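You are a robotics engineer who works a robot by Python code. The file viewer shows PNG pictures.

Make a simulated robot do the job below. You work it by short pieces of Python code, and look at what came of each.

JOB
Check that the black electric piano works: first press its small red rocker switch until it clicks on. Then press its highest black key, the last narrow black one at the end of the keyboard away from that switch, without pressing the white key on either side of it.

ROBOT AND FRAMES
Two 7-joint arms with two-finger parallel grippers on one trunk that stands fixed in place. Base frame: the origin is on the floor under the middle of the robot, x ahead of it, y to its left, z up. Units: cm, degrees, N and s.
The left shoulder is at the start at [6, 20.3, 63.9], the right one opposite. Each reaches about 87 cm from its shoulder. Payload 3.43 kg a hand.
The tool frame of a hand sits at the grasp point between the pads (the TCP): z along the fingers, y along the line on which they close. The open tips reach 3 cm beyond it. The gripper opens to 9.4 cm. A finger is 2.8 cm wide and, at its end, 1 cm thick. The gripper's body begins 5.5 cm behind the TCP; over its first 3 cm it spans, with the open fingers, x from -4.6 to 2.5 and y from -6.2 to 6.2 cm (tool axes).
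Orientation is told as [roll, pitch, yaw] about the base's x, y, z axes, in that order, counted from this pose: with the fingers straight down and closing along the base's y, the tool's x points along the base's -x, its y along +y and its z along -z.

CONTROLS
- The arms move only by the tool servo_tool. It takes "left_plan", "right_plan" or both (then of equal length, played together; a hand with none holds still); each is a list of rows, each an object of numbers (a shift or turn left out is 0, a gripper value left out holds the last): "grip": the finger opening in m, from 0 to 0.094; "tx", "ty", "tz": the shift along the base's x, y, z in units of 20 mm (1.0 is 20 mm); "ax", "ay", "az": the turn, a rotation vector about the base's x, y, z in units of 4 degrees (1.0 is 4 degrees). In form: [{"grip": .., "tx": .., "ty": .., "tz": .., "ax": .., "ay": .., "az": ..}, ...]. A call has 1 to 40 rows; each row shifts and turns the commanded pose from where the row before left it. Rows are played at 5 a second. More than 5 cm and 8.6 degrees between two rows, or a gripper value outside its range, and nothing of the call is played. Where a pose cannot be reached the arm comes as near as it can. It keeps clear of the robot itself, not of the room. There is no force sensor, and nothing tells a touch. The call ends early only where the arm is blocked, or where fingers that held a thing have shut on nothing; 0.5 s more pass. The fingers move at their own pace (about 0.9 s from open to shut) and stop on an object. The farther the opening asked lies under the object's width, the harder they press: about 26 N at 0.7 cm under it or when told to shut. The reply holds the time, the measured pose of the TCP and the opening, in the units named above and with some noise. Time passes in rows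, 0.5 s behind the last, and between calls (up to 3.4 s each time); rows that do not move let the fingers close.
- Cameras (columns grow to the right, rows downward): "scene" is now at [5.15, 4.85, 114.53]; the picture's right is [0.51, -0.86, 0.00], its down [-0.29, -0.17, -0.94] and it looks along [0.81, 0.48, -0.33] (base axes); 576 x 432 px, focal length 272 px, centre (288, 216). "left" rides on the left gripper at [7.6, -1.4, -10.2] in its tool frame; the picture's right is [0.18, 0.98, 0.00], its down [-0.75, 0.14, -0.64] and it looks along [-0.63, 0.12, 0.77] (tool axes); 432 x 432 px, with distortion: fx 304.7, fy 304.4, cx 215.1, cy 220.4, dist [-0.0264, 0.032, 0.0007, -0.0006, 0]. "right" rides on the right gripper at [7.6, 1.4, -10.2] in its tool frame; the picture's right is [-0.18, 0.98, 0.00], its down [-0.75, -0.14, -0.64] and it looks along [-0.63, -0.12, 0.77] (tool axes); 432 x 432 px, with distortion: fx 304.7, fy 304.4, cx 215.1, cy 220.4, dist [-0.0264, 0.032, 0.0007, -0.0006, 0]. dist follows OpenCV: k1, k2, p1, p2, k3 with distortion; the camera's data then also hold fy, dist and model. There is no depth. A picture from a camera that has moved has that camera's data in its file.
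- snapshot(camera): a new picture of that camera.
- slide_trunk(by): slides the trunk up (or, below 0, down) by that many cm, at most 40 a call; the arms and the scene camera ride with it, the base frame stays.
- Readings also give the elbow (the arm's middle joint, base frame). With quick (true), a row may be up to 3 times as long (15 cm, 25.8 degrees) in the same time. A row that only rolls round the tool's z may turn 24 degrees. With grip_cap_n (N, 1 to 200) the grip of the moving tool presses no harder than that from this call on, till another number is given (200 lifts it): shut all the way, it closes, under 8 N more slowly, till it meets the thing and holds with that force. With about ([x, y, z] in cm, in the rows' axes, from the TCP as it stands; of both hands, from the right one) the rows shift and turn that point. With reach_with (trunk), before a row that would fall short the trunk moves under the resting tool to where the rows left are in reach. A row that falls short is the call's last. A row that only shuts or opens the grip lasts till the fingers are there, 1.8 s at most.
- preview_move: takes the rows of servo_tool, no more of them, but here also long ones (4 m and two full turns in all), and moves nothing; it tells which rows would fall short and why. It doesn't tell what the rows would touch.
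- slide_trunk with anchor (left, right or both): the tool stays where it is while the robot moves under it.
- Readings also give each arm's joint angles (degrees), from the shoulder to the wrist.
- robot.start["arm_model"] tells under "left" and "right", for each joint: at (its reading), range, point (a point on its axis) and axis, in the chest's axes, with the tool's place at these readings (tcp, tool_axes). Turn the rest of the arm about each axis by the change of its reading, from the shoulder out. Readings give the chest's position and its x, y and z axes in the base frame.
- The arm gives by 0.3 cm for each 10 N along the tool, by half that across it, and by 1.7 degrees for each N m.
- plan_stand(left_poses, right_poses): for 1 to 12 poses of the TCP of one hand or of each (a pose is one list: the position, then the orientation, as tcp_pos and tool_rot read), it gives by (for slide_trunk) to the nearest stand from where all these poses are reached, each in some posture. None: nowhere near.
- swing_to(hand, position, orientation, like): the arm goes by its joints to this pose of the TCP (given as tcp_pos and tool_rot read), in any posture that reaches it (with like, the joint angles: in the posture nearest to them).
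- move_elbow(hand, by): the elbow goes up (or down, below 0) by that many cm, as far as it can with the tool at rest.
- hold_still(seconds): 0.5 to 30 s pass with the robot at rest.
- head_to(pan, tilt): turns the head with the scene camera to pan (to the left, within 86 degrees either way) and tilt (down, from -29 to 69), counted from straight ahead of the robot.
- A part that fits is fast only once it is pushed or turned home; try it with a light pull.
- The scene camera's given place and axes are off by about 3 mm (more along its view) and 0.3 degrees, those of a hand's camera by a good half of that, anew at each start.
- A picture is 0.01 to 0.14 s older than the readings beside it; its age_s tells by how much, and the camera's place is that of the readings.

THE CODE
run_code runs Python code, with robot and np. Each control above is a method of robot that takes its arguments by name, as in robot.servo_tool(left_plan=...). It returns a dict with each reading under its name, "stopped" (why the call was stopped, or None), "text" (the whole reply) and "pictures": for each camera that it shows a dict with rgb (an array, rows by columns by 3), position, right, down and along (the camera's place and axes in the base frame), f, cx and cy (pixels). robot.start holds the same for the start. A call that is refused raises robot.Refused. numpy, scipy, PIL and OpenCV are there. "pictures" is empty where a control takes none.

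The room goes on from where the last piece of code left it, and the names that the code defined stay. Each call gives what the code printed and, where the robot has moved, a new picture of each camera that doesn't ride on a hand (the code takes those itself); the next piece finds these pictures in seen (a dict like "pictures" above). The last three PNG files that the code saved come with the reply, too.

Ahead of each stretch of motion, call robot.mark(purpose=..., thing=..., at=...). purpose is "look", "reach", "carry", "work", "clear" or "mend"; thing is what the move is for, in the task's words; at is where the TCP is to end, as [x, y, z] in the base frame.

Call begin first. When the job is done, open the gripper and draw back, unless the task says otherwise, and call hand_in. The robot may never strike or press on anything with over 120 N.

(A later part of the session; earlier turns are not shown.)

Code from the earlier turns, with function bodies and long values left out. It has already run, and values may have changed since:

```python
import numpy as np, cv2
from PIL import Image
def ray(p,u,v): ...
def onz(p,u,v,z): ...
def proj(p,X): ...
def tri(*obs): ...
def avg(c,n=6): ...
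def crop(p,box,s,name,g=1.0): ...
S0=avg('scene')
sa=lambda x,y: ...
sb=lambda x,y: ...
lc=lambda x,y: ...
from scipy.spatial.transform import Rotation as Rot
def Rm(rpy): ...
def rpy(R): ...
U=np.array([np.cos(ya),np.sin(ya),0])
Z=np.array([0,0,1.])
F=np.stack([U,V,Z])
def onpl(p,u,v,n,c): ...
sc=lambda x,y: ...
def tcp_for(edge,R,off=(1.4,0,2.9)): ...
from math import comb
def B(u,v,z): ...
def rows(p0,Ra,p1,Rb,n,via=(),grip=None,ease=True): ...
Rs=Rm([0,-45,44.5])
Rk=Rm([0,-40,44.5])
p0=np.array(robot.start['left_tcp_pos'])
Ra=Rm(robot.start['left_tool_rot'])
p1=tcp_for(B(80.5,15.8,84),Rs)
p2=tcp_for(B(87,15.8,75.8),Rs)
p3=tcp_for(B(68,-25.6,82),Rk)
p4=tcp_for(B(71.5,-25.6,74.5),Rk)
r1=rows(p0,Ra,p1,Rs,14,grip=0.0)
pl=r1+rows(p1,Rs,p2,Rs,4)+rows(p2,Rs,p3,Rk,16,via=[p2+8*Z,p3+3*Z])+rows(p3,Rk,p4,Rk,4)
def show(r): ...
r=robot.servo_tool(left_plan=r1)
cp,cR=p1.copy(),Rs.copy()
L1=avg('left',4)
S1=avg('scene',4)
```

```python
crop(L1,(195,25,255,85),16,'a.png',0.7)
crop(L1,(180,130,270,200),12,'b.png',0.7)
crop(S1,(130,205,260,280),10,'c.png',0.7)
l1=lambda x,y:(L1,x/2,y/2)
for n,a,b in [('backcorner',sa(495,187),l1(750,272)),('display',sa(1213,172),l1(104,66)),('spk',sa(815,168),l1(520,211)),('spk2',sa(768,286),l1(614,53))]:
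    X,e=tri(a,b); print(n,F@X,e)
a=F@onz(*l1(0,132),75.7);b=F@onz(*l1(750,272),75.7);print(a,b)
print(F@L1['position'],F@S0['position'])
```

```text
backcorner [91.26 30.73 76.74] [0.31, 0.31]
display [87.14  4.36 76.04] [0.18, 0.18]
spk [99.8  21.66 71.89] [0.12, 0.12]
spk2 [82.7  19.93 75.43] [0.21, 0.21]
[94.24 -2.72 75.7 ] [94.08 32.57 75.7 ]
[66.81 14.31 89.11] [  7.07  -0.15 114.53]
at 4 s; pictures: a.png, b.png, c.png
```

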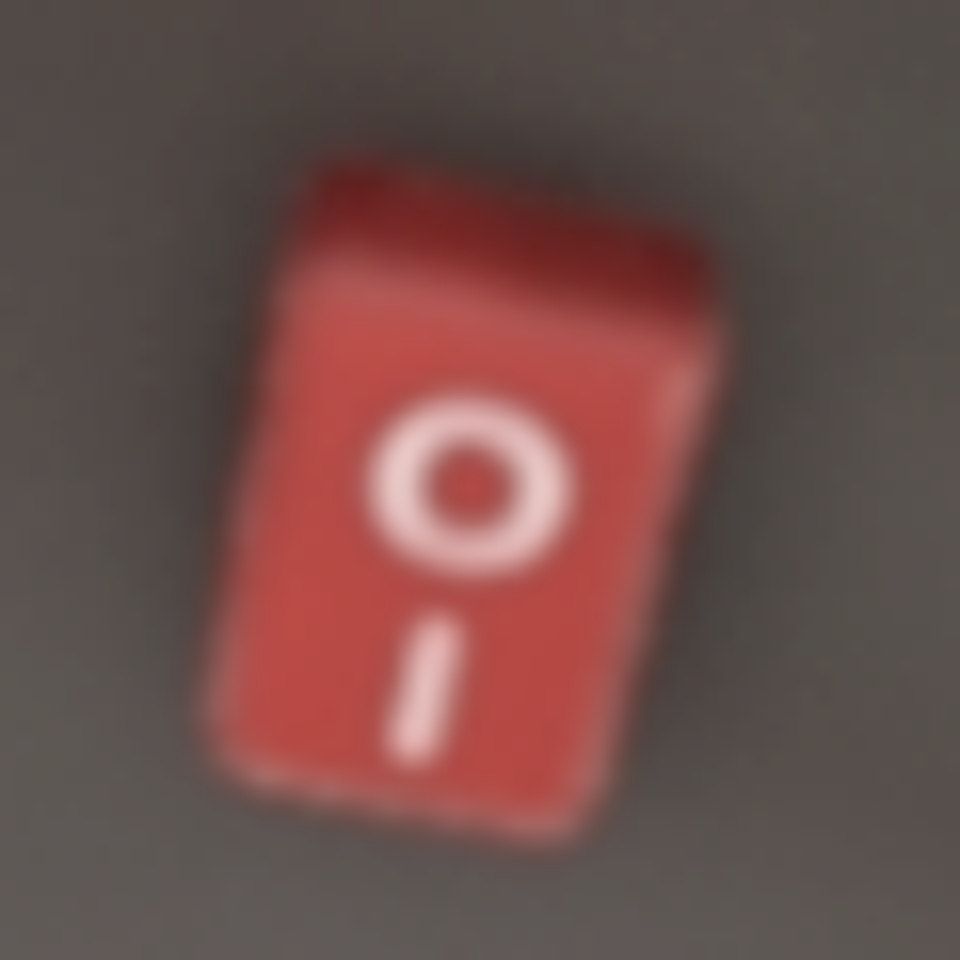

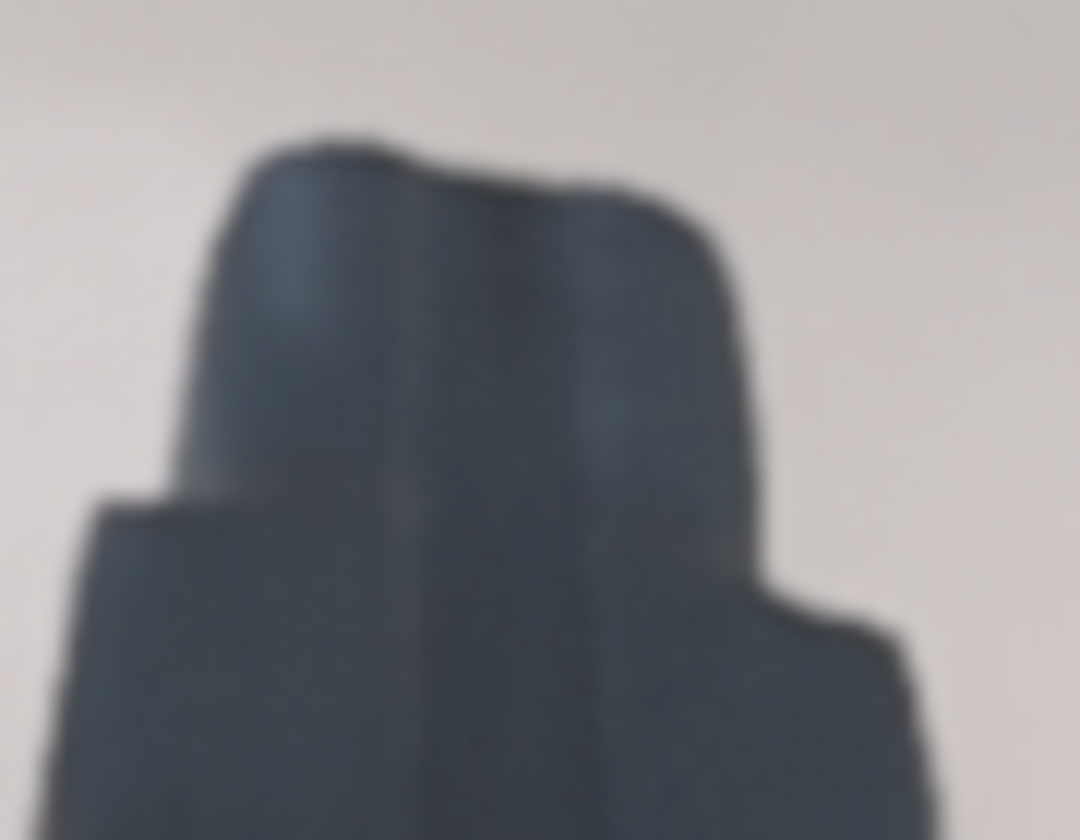

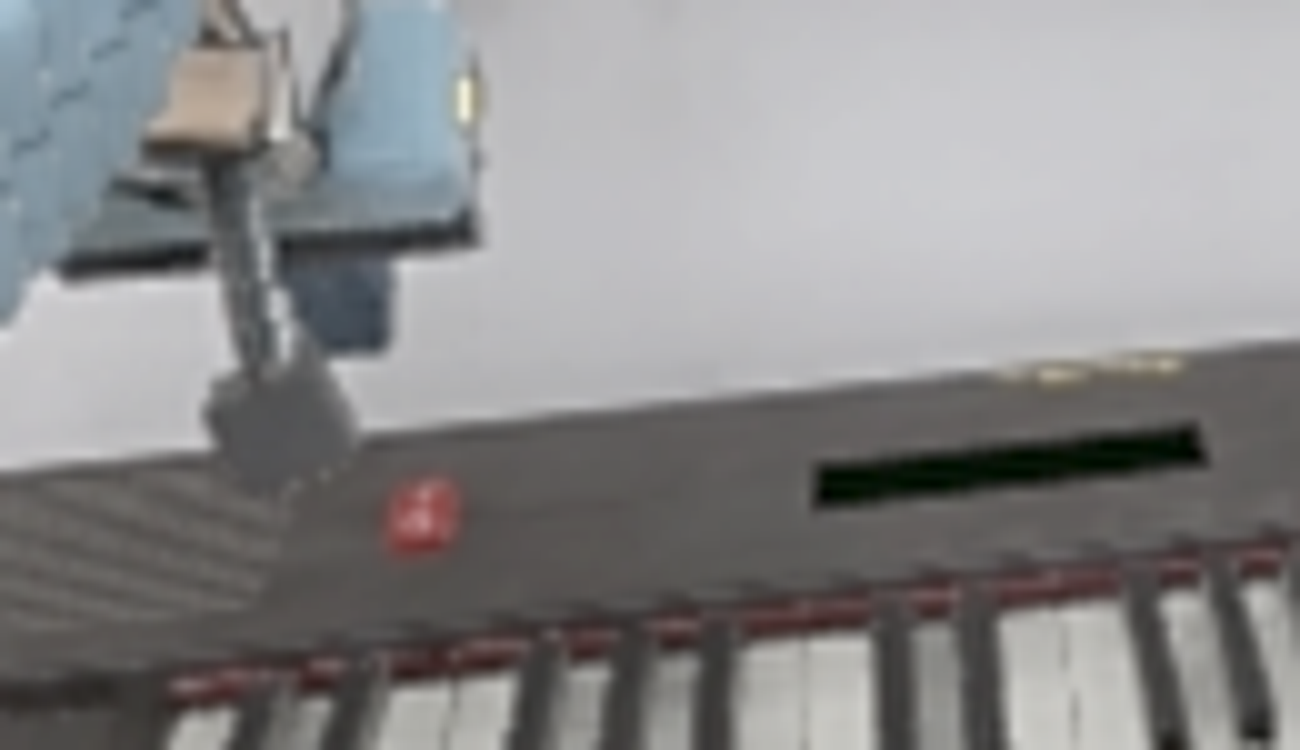

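```python
R1=r
def go(p,R,n,via=(),grip=None):
    global cp,cR
    r=robot.servo_tool(left_plan=rows(cp,cR,p,R,n,via,grip)); show(r); print('aim',p)
    cp,cR=np.array(p),R.copy(); return r
p=tcp_for(B(86.6,15.8,78.8),Rs)
robot.mark(purpose='reach',thing='small red rocker switch',at=[float(x) for x in p])
R2=go(p,Rs,6,via=[p+2.5*Z-1*U])
L2=avg('left',4); S2=avg('scene',4)
crop(L2,(0,0,432,432),2,'a.png',0.7)
crop(L2,(180,60,270,160),10,'b.png',0.7)
print(F@L2['position'])
```

```text
{'stopped': None, 'time': 5.7, 'left_tcp_pos': [50.0, 71.02, 82.1], 'left_tool_rot': [0.1, -45.1, 44.5], 'left_width': 0.01, 'left_joint angles': [60.9, 19.8, 36.5, 54.9, -39.0, 53.6, 12.9], 'left_elbow': [14.98, 41.78, 89.45], 'right_tcp_pos': [30.77, 5.72, 93.33], "left joints allow a turn about the tool's z of": [190.0, -170.0], 'chest position': [0.08, 0.15, 63.86]}
aim [49.94 71.22 81.84]
[72.69 14.12 83.93]
at 6 s; pictures: scene, a.png, b.png
```

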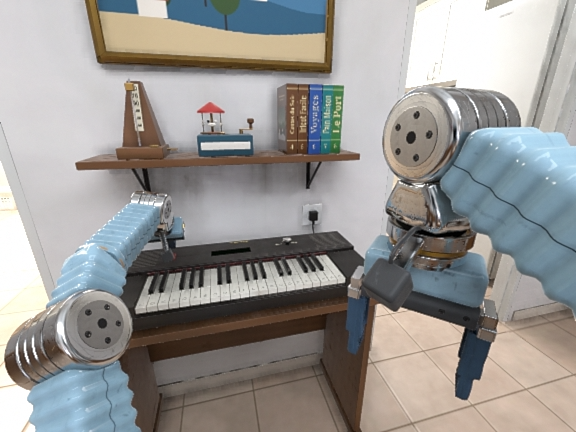

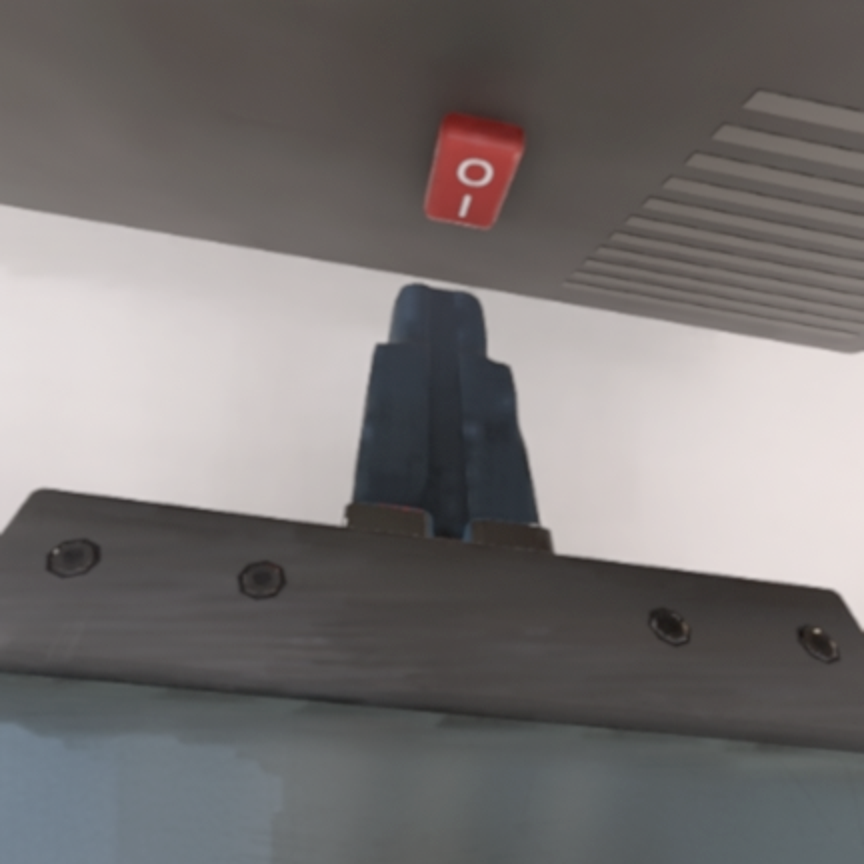

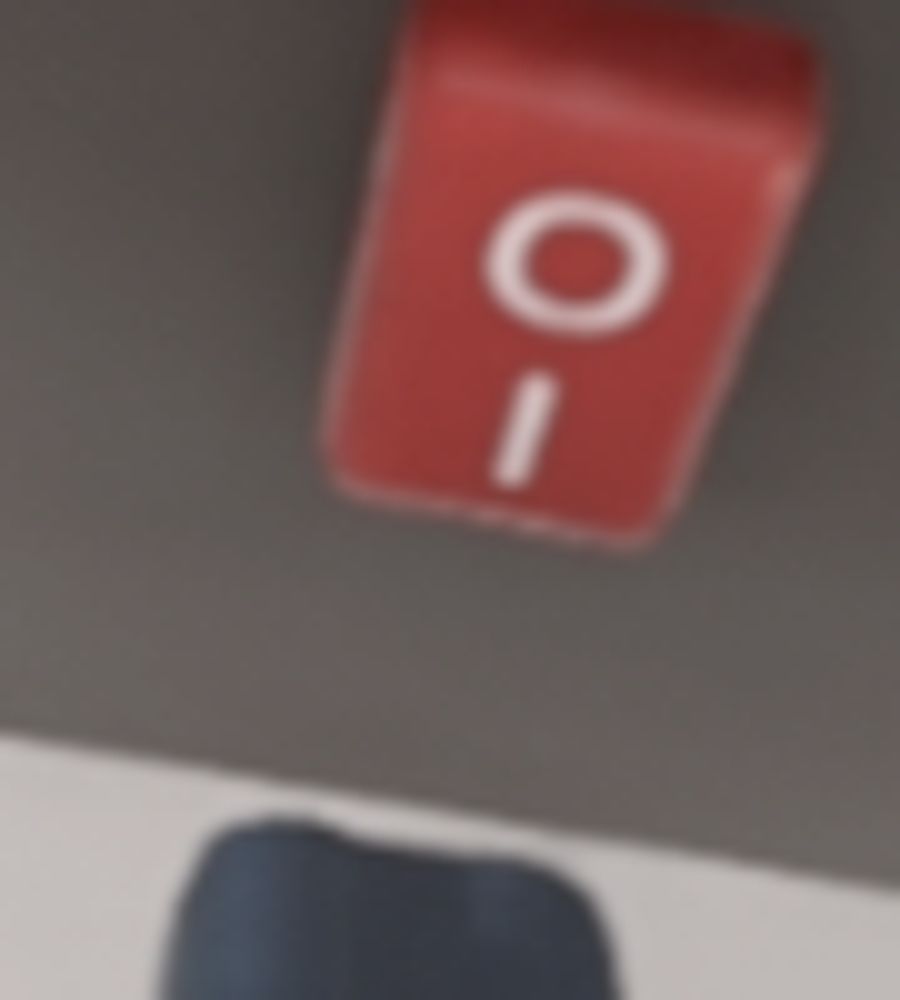

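```python
a1=lambda x,y:(L1,195+x/16,25+y/16); a2=lambda x,y:(L2,180+x/10,60+y/10); l2=lambda x,y:(L2,x/2,y/2)
for n,a,b in [('O',a1(470,486),a2(576,264)),('I0',a1(440,615),a2(541,372)),('I1',a1(410,766),a2(507,488)),('farR',a1(215,765),a2(335,485)),('farL',a1(580,838),a2(652,545)),('nearL',a1(728,345),a2(822,155)),('nearR',a1(295,250),a2(410,62)),('corner',l1(750,272),l2(858,353)),('spk',l1(520,211),l2(562,286)),('spk2',l1(614,53),l2(759,90))]:
    X,e=tri(a,b); print(n,F@X,e)
print('with scene O',F@tri(a1(470,486),a2(576,264),(S0,160+465/40,245+490/40))[0])
# pad edge in tool frame
T=np.array(R2['left_tcp_pos']);Rl=Rm(R2['left_tool_rot'])
for x,y in [(285,815),(400,848),(510,857),(180,910),(612,950)]:
    print(Rl.T@(onpl(*a2(x,y),Rl[:,0],T@Rl[:,0]+1.35)-T),Rl.T@(onpl(*a2(x,y),Rl[:,2],T@Rl[:,2]+2.9)-T))
for z in [75.5,75.8,76.1,76.4]:
    print(z,'back edge',F@onz(*l1(400,207),z),F@onz(*l1(750,272),z),F@onz(*l2(0,205),z),F@onz(*l2(858,353),z),F@onz(*sa(495,187),z))
print(F@(T+Rl@np.array([1.35,0,2.9])))
```

```text
O [84.03 15.66 77.39] [0.0, 0.0]
I0 [84.61 15.66 77.55] [0.0, 0.0]
I1 [85.52 15.69 77.63] [0.0, 0.0]
farR [85.67 14.92 77.7 ] [0.02, 0.02]
farL [85.87 16.44 77.59] [0.02, 0.02]
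nearL [83.26 16.45 77.2 ] [0.03, 0.03]
nearR [83.12 14.85 77.27] [0.01, 0.01]
corner [91.44 30.84 76.95] [0.05, 0.05]
spk [90.04 19.57 76.96] [0.0, 0.0]
spk2 [80.91 19.49 76.98] [0.02, 0.02]
with scene O [86.17 15.92 75.97]
[ 1.35 -0.63  3.3 ] [ 1.54 -0.65  2.9 ]
[ 1.35 -0.07  3.16] [ 1.47 -0.09  2.9 ]
[1.35 0.48 3.26] [1.52 0.42 2.9 ]
[ 1.35 -1.08  2.15] [ 0.97 -1.06  2.9 ]
[1.35 0.93 2.47] [1.14 1.01 2.9 ]
75.5 back edge [94.63 14.8  75.5 ] [94.49 32.85 75.5 ] [95.32  0.45 75.5 ] [95.18 34.23 75.5 ] [93.26 31.47 75.5 ]
75.8 back edge [94.02 14.79 75.8 ] [93.88 32.44 75.8 ] [94.51  0.94 75.8 ] [94.38 33.52 75.8 ] [92.6  31.22 75.8 ]
76.1 back edge [93.4  14.78 76.1 ] [93.27 32.03 76.1 ] [93.71  1.43 76.1 ] [93.58 32.8  76.1 ] [91.94 30.98 76.1 ]
76.4 back edge [92.79 14.77 76.4 ] [92.66 31.62 76.4 ] [92.9   1.91 76.4 ] [92.78 32.09 76.4 ] [91.27 30.74 76.4 ]
[86.54 15.61 79.1 ]
at 6 s; pictures: none, as the robot has not moved
```

```python
from scipy.optimize import least_squares
from scipy.ndimage import map_coordinates, gaussian_filter
def samp(img,uv): return map_coordinates(img,[uv[:,1]-.5,uv[:,0]-.5],order=3,mode='nearest')
def rect(p,z,u0,u1,v0,v1,s,slope=0,g=0.7):
    uu,vv=np.meshgrid(np.arange(u1,u0,-1/s),np.arange(v1,v0,-1/s),indexing='ij')
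    X=np.stack([uu,vv,z+slope*(uu-(u0+u1)/2)],-1).reshape(-1,3)@F
    uv=proj(p,X).reshape(*uu.shape,2).astype(np.float32)-.5
    return cv2.remap((255*(p['rgb']/255.)**g).astype(np.uint8),uv[...,0],uv[...,1],cv2.INTER_CUBIC)
def match(pa,pb,z,u0,u1,v0,v1,slope=0,ch=1):
    uu,vv=np.meshgrid(np.linspace(u0,u1,70),np.linspace(v0,v1,70),indexing='ij');uu=uu.ravel();vv=vv.ravel();um,vm=uu.mean(),vv.mean()
    W=lambda a,b:np.stack([a,b,z+slope*(a-um)],-1)@F
    A=samp(gaussian_filter(pa['rgb'][...,ch].astype(float),0.5),proj(pa,W(uu,vv))); Ib=gaussian_filter(pb['rgb'][...,ch].astype(float),1.2)
    def f(x):
        b=samp(Ib,proj(pb,W(uu+x[0]+x[2]*(uu-um)+x[4]*(vv-vm),vv+x[1]+x[3]*(vv-vm)+x[5]*(uu-um))))
        M=np.stack([b,b*0+1,uu-um,vv-vm,b*(uu-um),b*(vv-vm)],1);return M@np.linalg.lstsq(M,A,rcond=None)[0]-A
    s=least_squares(f,np.zeros(6)+1e-3,diff_step=1e-3);return np.round(s.x,4).tolist(),np.sqrt(np.mean(s.fun**2))
print(match(L1,L2,77.47,83.3,85.7,14.5,16.8,0.17,0),match(L1,L2,77.47,83.3,85.7,15.0,16.3,0.17,1))
print(match(L1,L2,76.96,86,92,19,31))
Image.fromarray(np.vstack([rect(L1,76.96,78,94,10,33,40),rect(L2,76.96,78,94,10,33,40)])).save('a.png')
AM=robot.start['arm_model']['left']
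def fk(r):
    q=np.array(r['left_joint angles']);Rr=np.eye(3);t=np.zeros(3)
    for i in range(7):
        Ri=Rot.from_rotvec(np.array(AM['axis'][i])*(q[i]-AM['at'][i]),degrees=True).as_matrix();pt=np.array(AM['point'][i])
        t=t+Rr@(pt-Ri@pt);Rr=Rr@Ri
    C=np.array(r['chest axes']).T
    return C@(Rr@AM['tcp']+t)+r['chest position']
for r in (robot.start,R1,R2): print(fk(r),r['left_tcp_pos'],r['chest axes'])
for p in (L1,L2): print(np.round(F@p['along'],4).tolist(),np.round(F@p['position'],3).tolist())
```

```text
([-0.0065, -0.009, -0.0006, 0.0116, -0.0143, 0.0032], np.float64(4.431862220565728)) ([-0.0106, 0.0057, -0.0031, -0.01, 0.0269, 0.0016], np.float64(3.357049496852425))
([-0.076, -0.1696, -0.0342, 0.0755, 0.001, -0.1992], np.float64(12.125654707413155))
[15.03 47.37 93.31] [15.15, 47.47, 93.13] [[1.0, 0.0, -0.001], [0.0, 1.0, -0.0011], [0.001, 0.0011, 1.0]]
[45.48 66.85 87.53] [45.54, 66.99, 87.3] [[1.0, 0.0, -0.0016], [0.0, 1.0, -0.0017], [0.0016, 0.0017, 1.0]]
[49.89 70.95 82.31] [50.0, 71.02, 82.1] [[1.0, 0.0, -0.0018], [0.0, 1.0, -0.002], [0.0018, 0.002, 1.0]]
[0.988, 0.1197, -0.0972] [66.805, 14.308, 89.11]
[0.9883, 0.1172, -0.0975] [72.69, 14.119, 83.93]
at 6 s; pictures: a.png
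```

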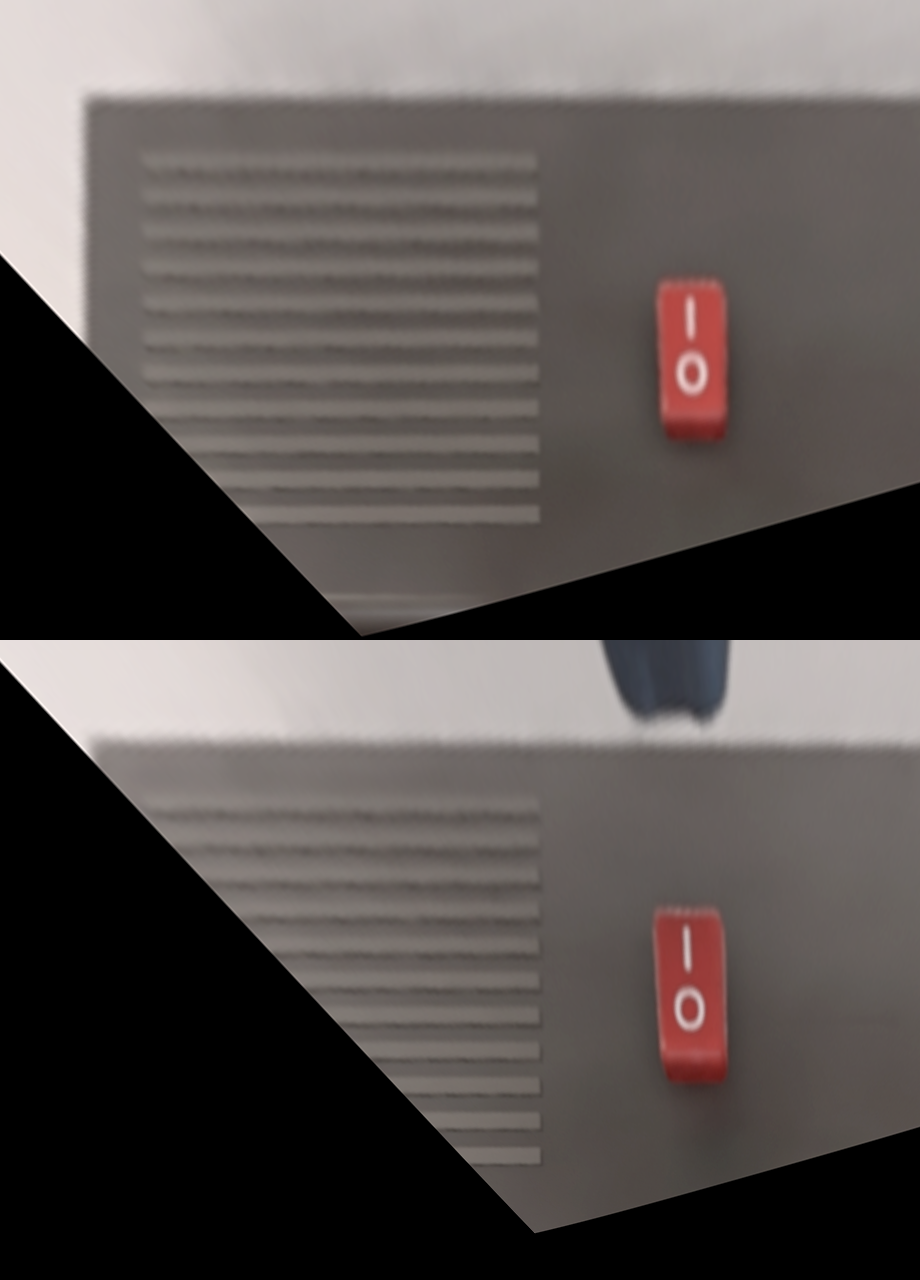

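```python
p=cp+B(-1.1,0.12,-1.85)
robot.mark(purpose='work',thing='small red rocker switch',at=[float(x) for x in p])
R3=go(p,Rs,6,via=[p+1.6*Z,p+1.2*Z])
L3=avg('left',3); S3=avg('scene',4)
crop(L3,(140,70,320,230),5,'a.png',0.7)
crop(S3,(130,205,360,320),6,'b.png',0.8)
print(F@L3['position'])
```

```text
{'stopped': None, 'time': 7.2, 'left_tcp_pos': [48.93, 70.37, 80.47], 'left_tool_rot': [0.1, -45.4, 44.5], 'left_width': 0.01, 'left_joint angles': [64.6, 16.1, 36.1, 63.4, -36.6, 47.6, 14.0], 'left_elbow': [13.36, 40.86, 90.71], 'right_tcp_pos': [30.75, 5.7, 93.33], "left joints allow a turn about the tool's z of": [190.0, -160.0], 'chest position': [0.06, 0.11, 63.87]}
aim [49.07 70.54 79.99]
[71.63 14.39 82.14]
at 7 s; pictures: scene, a.png, b.png
```

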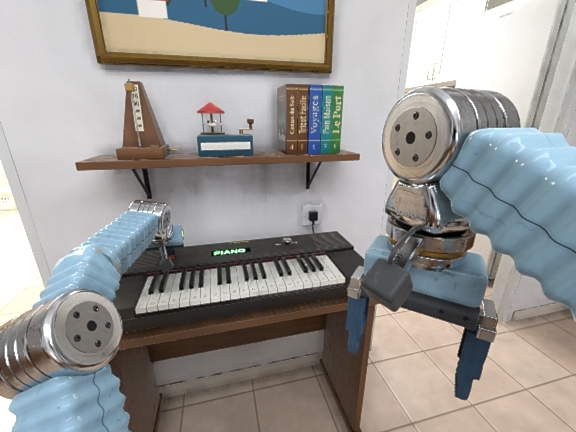

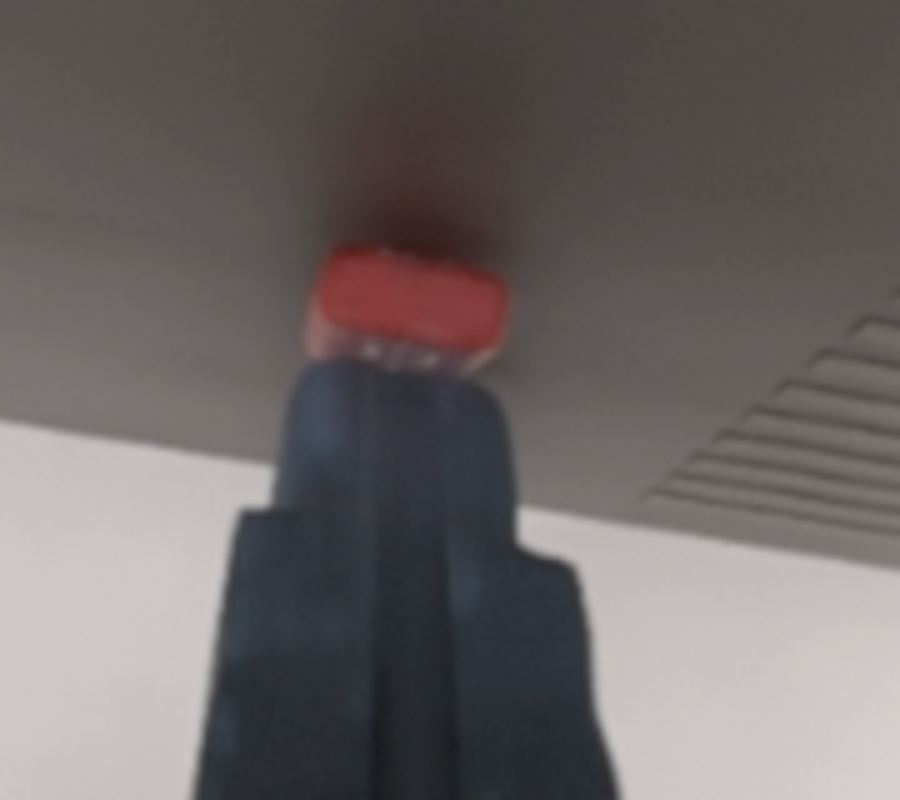

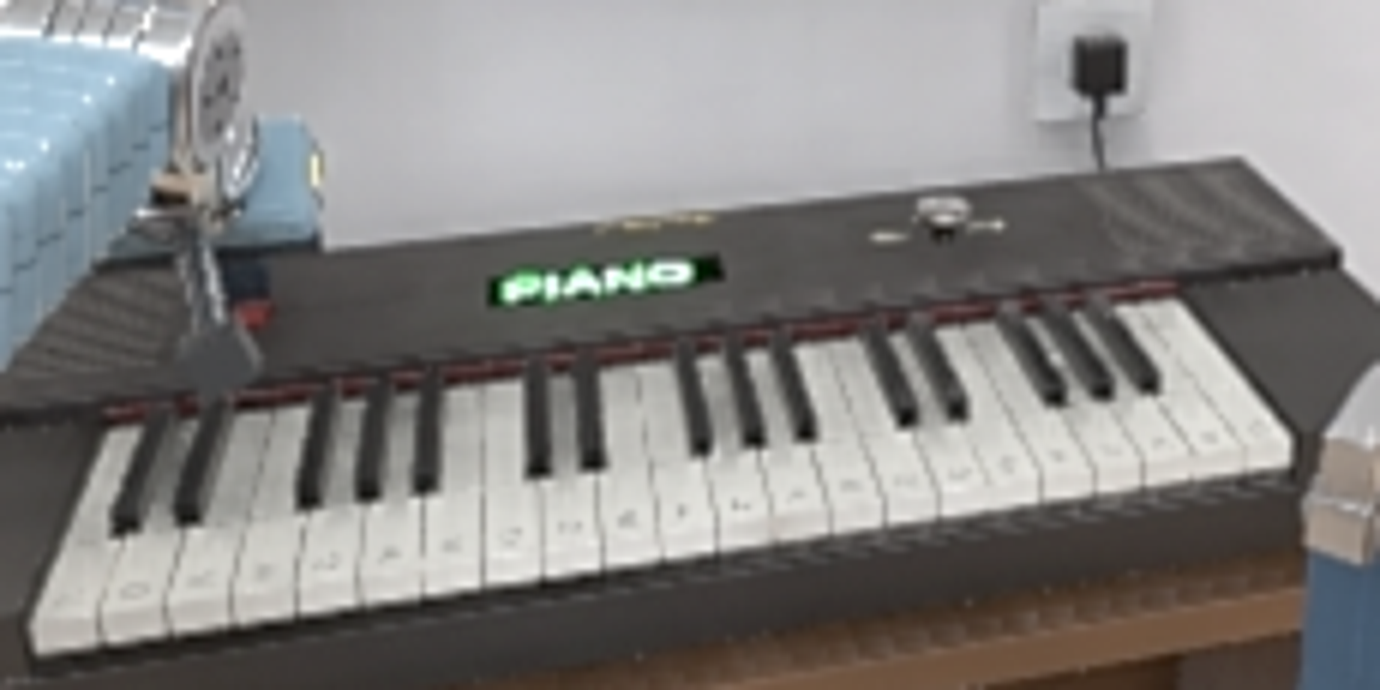

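```python
OFF=(1.48,0,3.0)
p=tcp_for(B(70.3,-18.5,80.7),Rk,OFF)
via=[cp+7*Z, cp+B(-12,-6,6), p+B(1,10,2)]
print(robot.preview_move(left_plan=rows(cp,cR,p,Rk,15,via))['text'])
robot.mark(purpose='reach',thing='highest black key',at=[float(x) for x in p])
R4=go(p,Rk,15,via=via)
L4=avg('left',4); S4=avg('scene',4)
crop(L4,(0,0,432,260),3,'a.png',0.7)
print(F@L4['position'])
```

```text
every row is in reach
{'stopped': None, 'time': 10.6, 'left_tcp_pos': [62.3, 35.38, 84.23], 'left_tool_rot': [0.3, -40.1, 44.6], 'left_width': 0.01, 'left_joint angles': [18.8, 25.9, 44.7, 65.6, -72.5, 82.8, 61.6], 'left_elbow': [23.22, 33.61, 91.01], 'right_tcp_pos': [30.76, 5.71, 93.33], "left joints allow a turn about the tool's z of": [230.0, -110.0], 'chest position': [0.08, 0.03, 63.83]}
aim [62.54 35.52 83.95]
[ 56.65 -19.96  87.2 ]
at 11 s; pictures: scene, a.png
```

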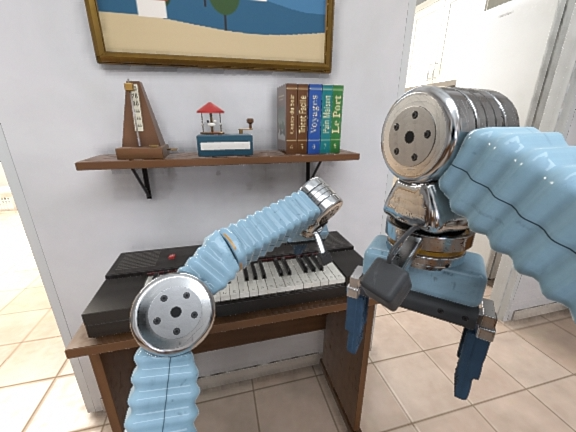

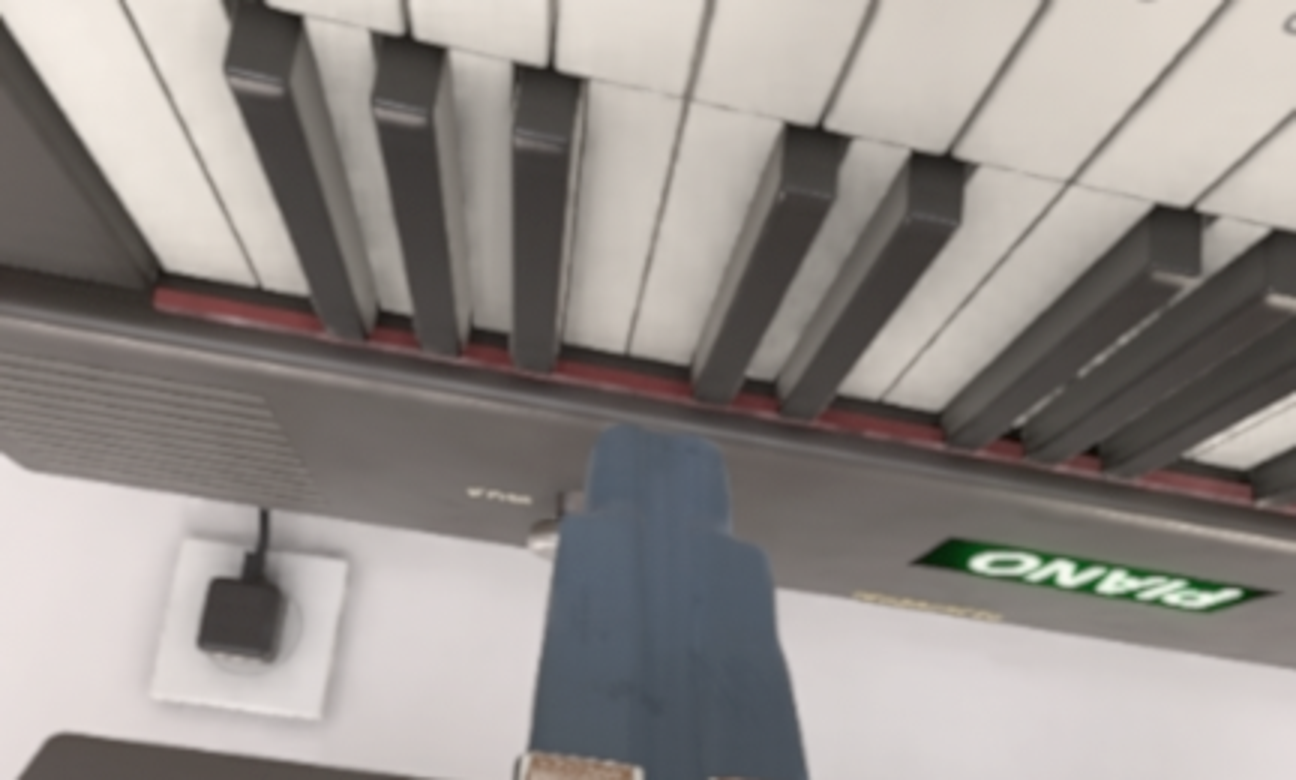

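```python
l4=lambda x,y:(L4,x/3,y/3)
for z in [75.5,76,76.5]:
    print(z,[F@onz(*l4(x,y),z) for x,y in [(254,85),(347,337),(400,115),(539,141),(806,193),(934,219)]])
print([F@onz(*l4(x,y),75) for x,y in [(405,33),(550,66),(690,97),(821,126),(950,155),(1070,182),(1193,208)]])
print('disp',F@onz(*l4(1280,592),76.96),F@onz(*l1(104,66),76.96),F@tri(l4(1280,592),l1(104,66))[0])
```

```text
75.5 [array([ 71.21, -26.04,  75.5 ]), array([ 79.62, -25.92,  75.5 ]), array([ 71.18, -23.58,  75.5 ]), array([ 71.1 , -21.15,  75.5 ]), array([ 70.99, -16.27,  75.5 ]), array([ 70.95, -13.81,  75.5 ])]
76 [array([ 70.59, -25.78,  76.  ]), array([ 78.64, -25.67,  76.  ]), array([ 70.56, -23.42,  76.  ]), array([ 70.48, -21.1 ,  76.  ]), array([ 70.38, -16.42,  76.  ]), array([ 70.34, -14.07,  76.  ])]
76.5 [array([ 69.97, -25.52,  76.5 ]), array([ 77.66, -25.41,  76.5 ]), array([ 69.94, -23.27,  76.5 ]), array([ 69.87, -21.05,  76.5 ]), array([ 69.76, -16.58,  76.5 ]), array([ 69.73, -14.33,  76.5 ])]
[array([ 69.95, -23.43,  75.  ]), array([ 69.96, -21.07,  75.  ]), array([ 69.95, -18.69,  75.  ]), array([ 69.95, -16.38,  75.  ]), array([ 69.95, -14.02,  75.  ]), array([ 69.96, -11.74,  75.  ]), array([69.94, -9.35, 75.  ])]
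disp [82.69  4.15 76.96] [86.01  4.91 76.96] [84.63  5.51 76.97]
at 11 s; pictures: none, as the robot has not moved
```

```python
p=tcp_for(B(72.0,-25.75,77.3),Rk,OFF)
robot.mark(purpose='reach',thing='highest black key',at=[float(x) for x in p])
R5=go(p,Rk,6,via=[p+2.8*Z])
L5=avg('left',4); S5=avg('scene',4)
crop(L5,(0,0,432,260),3,'a.png',0.7)
crop(L5,(160,80,340,200),7,'b.png',0.7)
crop(L4,(40,0,220,130),7,'c.png',0.7)
print(F@L5['position'])
```

```text
{'stopped': None, 'time': 12.1, 'left_tcp_pos': [68.69, 31.46, 80.82], 'left_tool_rot': [0.2, -40.0, 44.7], 'left_width': 0.01, 'left_joint angles': [9.3, 39.4, 43.0, 52.2, -80.7, 85.3, 62.1], 'left_elbow': [29.99, 30.09, 86.54], 'right_tcp_pos': [30.76, 5.71, 93.33], "left joints allow a turn about the tool's z of": [230.0, -110.0], 'chest position': [0.09, 0.02, 63.79]}
aim [68.84 31.54 80.55]
[ 58.51 -27.34  83.7 ]
at 12 s; pictures: scene, a.png, b.png, c.png
```

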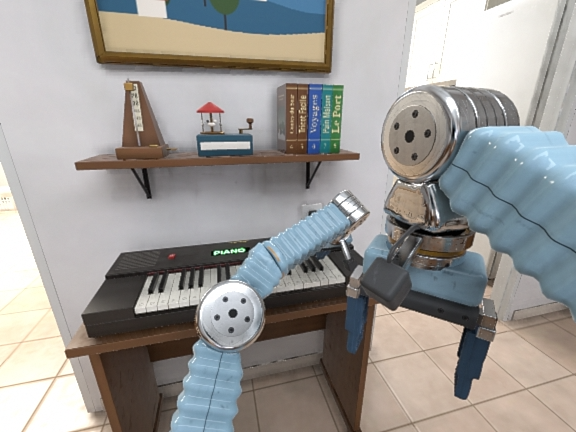

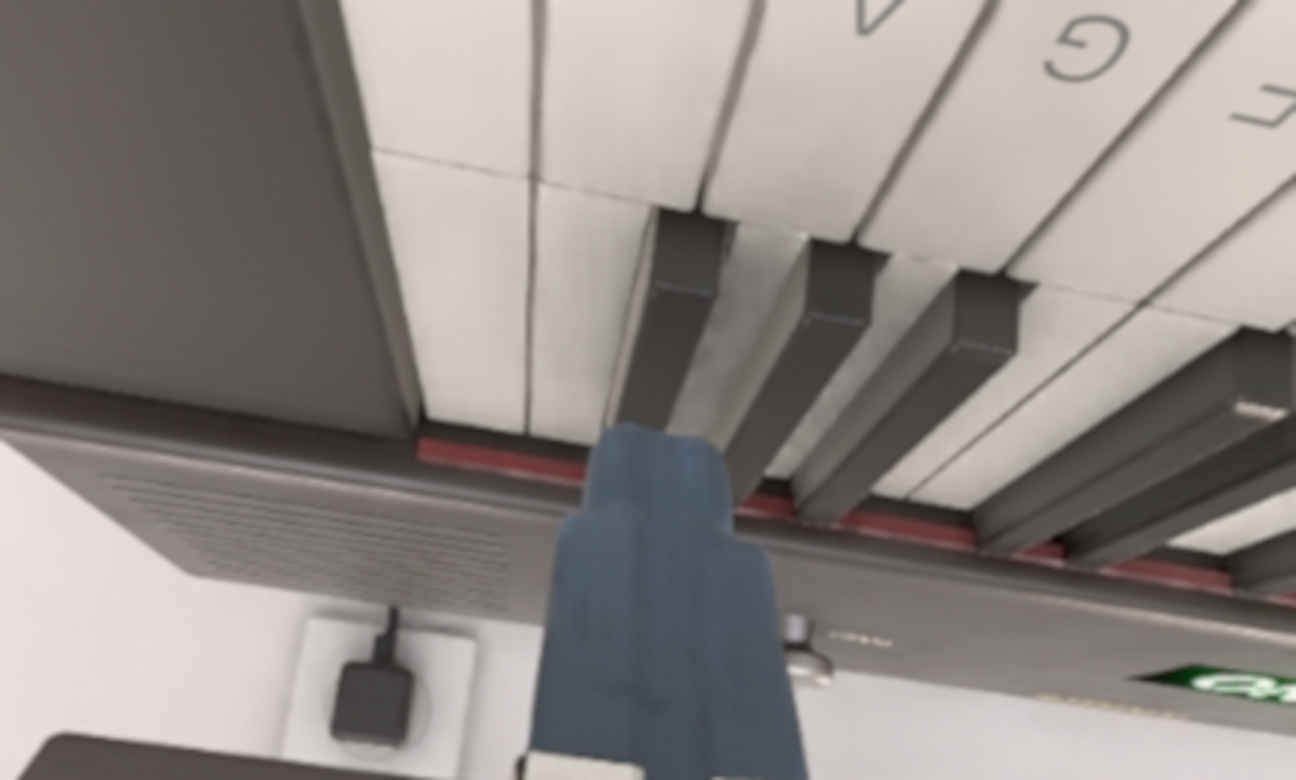

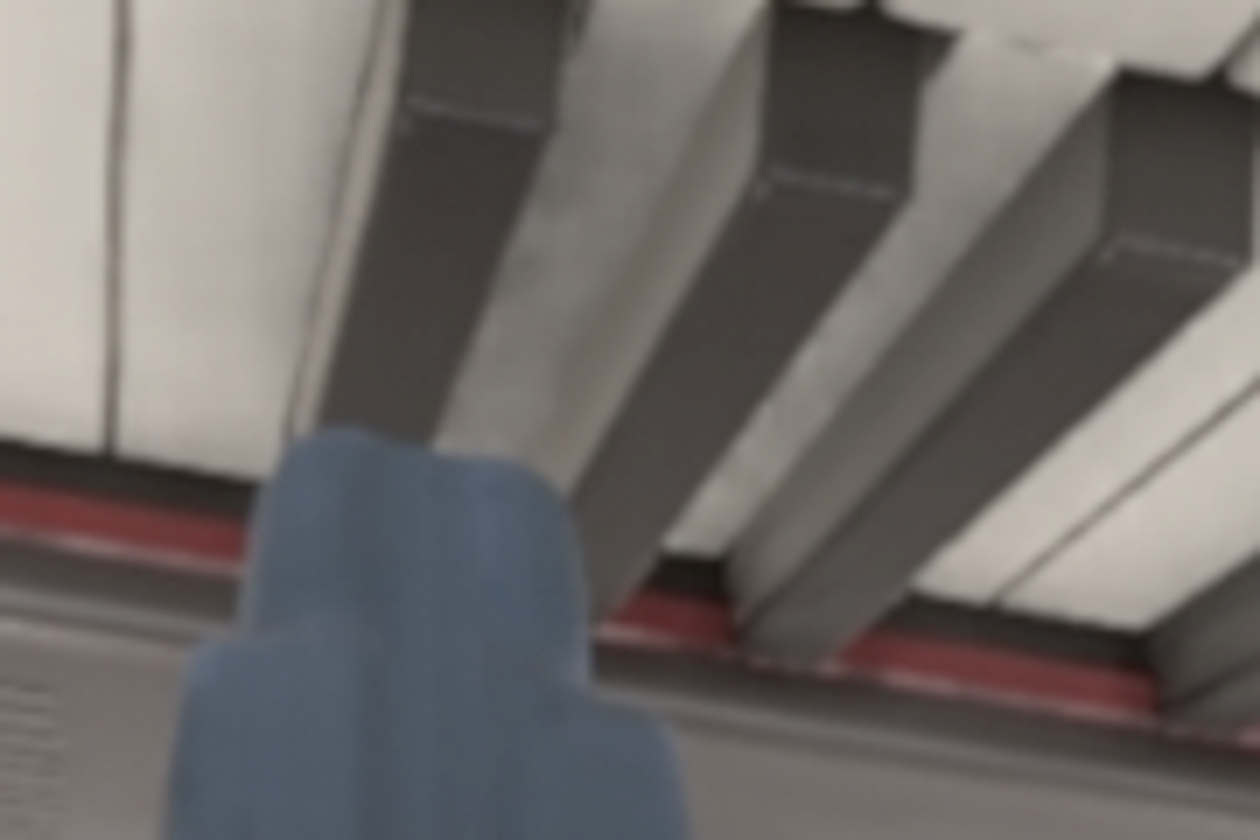

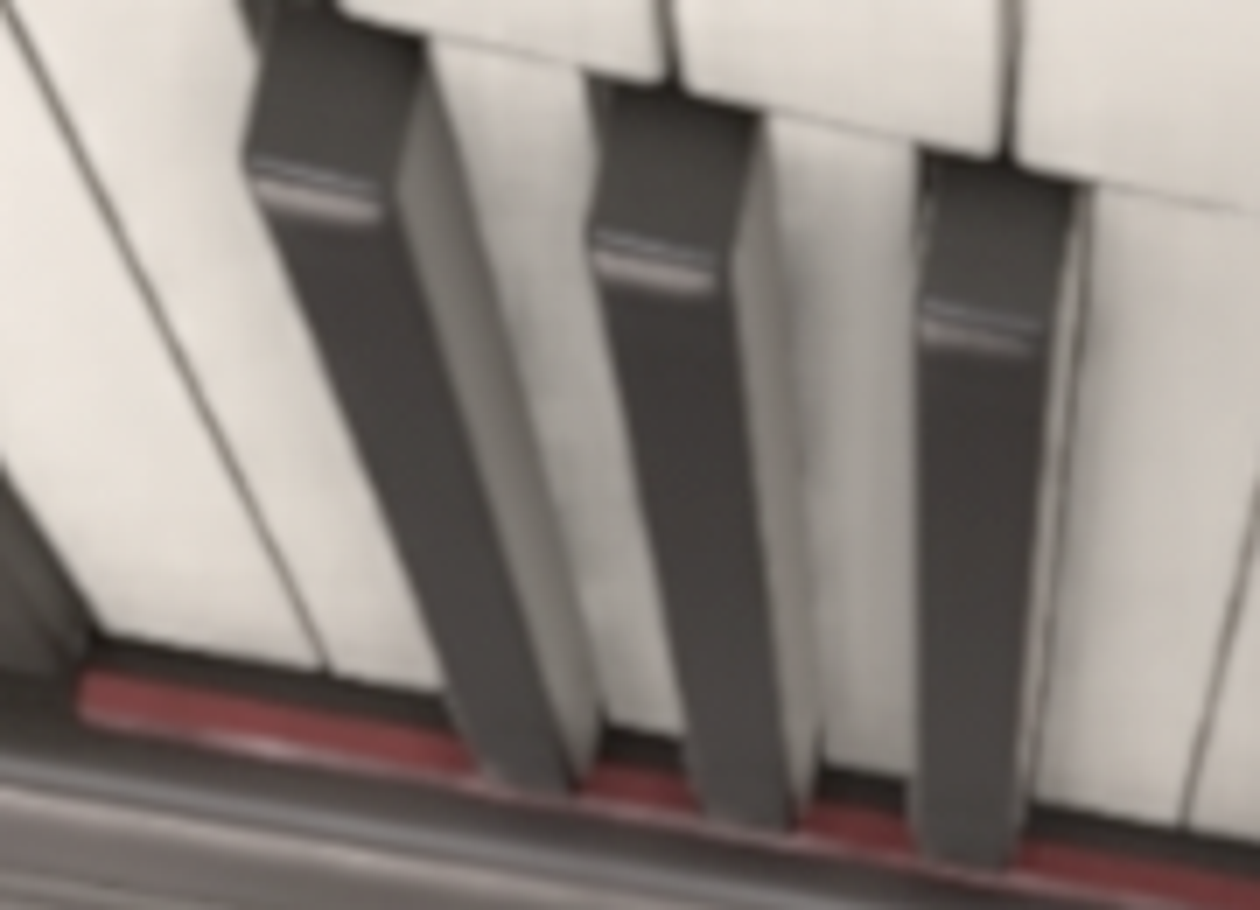

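```python
l5=lambda x,y:(L5,x/3,y/3); b5=lambda x,y:(L5,160+x/7,80+y/7); c4=lambda x,y:(L4,40+x/7,y/7)
for n,a,b in [('A#',c4(318,177),b5(478,116)),('G#',c4(657,245),b5(832,184)),('F#',c4(984,315),b5(1179,252)),('GA',c4(672,84),l5(856,241)),('FG',c4(1008,156),l5(1003,274)),('EF',l4(690,97),l5(1144,303)),('BCback',c4(325,668),b5(110,456)),('EFback',c4(1183,826),b5(998,604)),('felt',c4(78,712),l5(418,458)),('disp',l4(910,563),l5(1125,678))]:
    X,e=tri(a,b); print(n,F@X,e)
T=np.array(R5['left_tcp_pos']);Rl=Rm(R5['left_tool_rot'])
for x,y in [(340,427),(420,449),(497,457)]:
    print('tip',F@onpl(*b5(x,y),Rl[:,2],T@Rl[:,2]+3.0),F@onpl(*b5(x,y),Rl[:,0],T@Rl[:,0]+1.4))
print([F@onz(*b5(x,y),76.1) for x,y in [(385,190),(525,210),(745,222),(870,255),(322,420),(435,435)]])
```

```text
A# [ 70.78 -25.85  75.73] [0.05, 0.05]
G# [ 70.76 -23.48  75.72] [0.06, 0.06]
F# [ 70.7  -21.09  75.77] [0.05, 0.05]
GA [ 70.26 -23.46  74.77] [0.01, 0.01]
FG [ 70.31 -21.07  74.74] [0.04, 0.04]
EF [ 70.36 -18.67  74.7 ] [0.05, 0.05]
BCback [ 79.15 -28.17  74.86] [0.06, 0.06]
EFback [ 79.16 -18.64  74.84] [0.04, 0.04]
felt [ 79.27 -30.59  75.81] [0.06, 0.06]
disp [86.97 -7.02 76.64] [0.07, 0.07]
tip [ 71.83 -26.42  77.56] [ 72.03 -26.4   77.47]
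tip [ 71.87 -25.86  77.6 ] [ 71.95 -25.85  77.56]
tip [ 71.84 -25.34  77.58] [ 72.   -25.32  77.5 ]
[array([ 71.31, -26.36,  76.1 ]), array([ 71.23, -25.43,  76.1 ]), array([ 70.89, -24.03,  76.1 ]), array([ 70.99, -23.14,  76.1 ]), array([ 74.92, -26.36,  76.1 ]), array([ 74.84, -25.42,  76.1 ])]
at 12 s; pictures: none, as the robot has not moved
```

```python
p=cp+B(0,0,-2.4)
robot.mark(purpose='work',thing='highest black key',at=[float(x) for x in p])
R6=go(p,Rk,6)
L6=avg('left',3); S6=avg('scene',3)
crop(L6,(0,0,432,290),3,'a.png',0.7)
crop(L6,(160,90,340,210),7,'b.png',0.7)
crop(S6,(190,215,380,310),7,'c.png',0.9)
print(F@L6['position'])
```

```text
{'stopped': None, 'time': 13.8, 'left_tcp_pos': [68.63, 31.25, 78.43], 'left_tool_rot': [0.2, -40.0, 44.7], 'left_width': 0.01, 'left_joint angles': [11.5, 38.5, 42.5, 58.1, -80.2, 82.3, 65.9], 'left_elbow': [29.49, 31.3, 86.98], 'right_tcp_pos': [30.76, 5.71, 93.33], "left joints allow a turn about the tool's z of": [230.0, -100.0], 'chest position': [0.09, 0.02, 63.79]}
aim [68.84 31.54 78.15]
[ 58.48 -27.39  81.3 ]
at 14 s; pictures: scene, a.png, b.png, c.png
```

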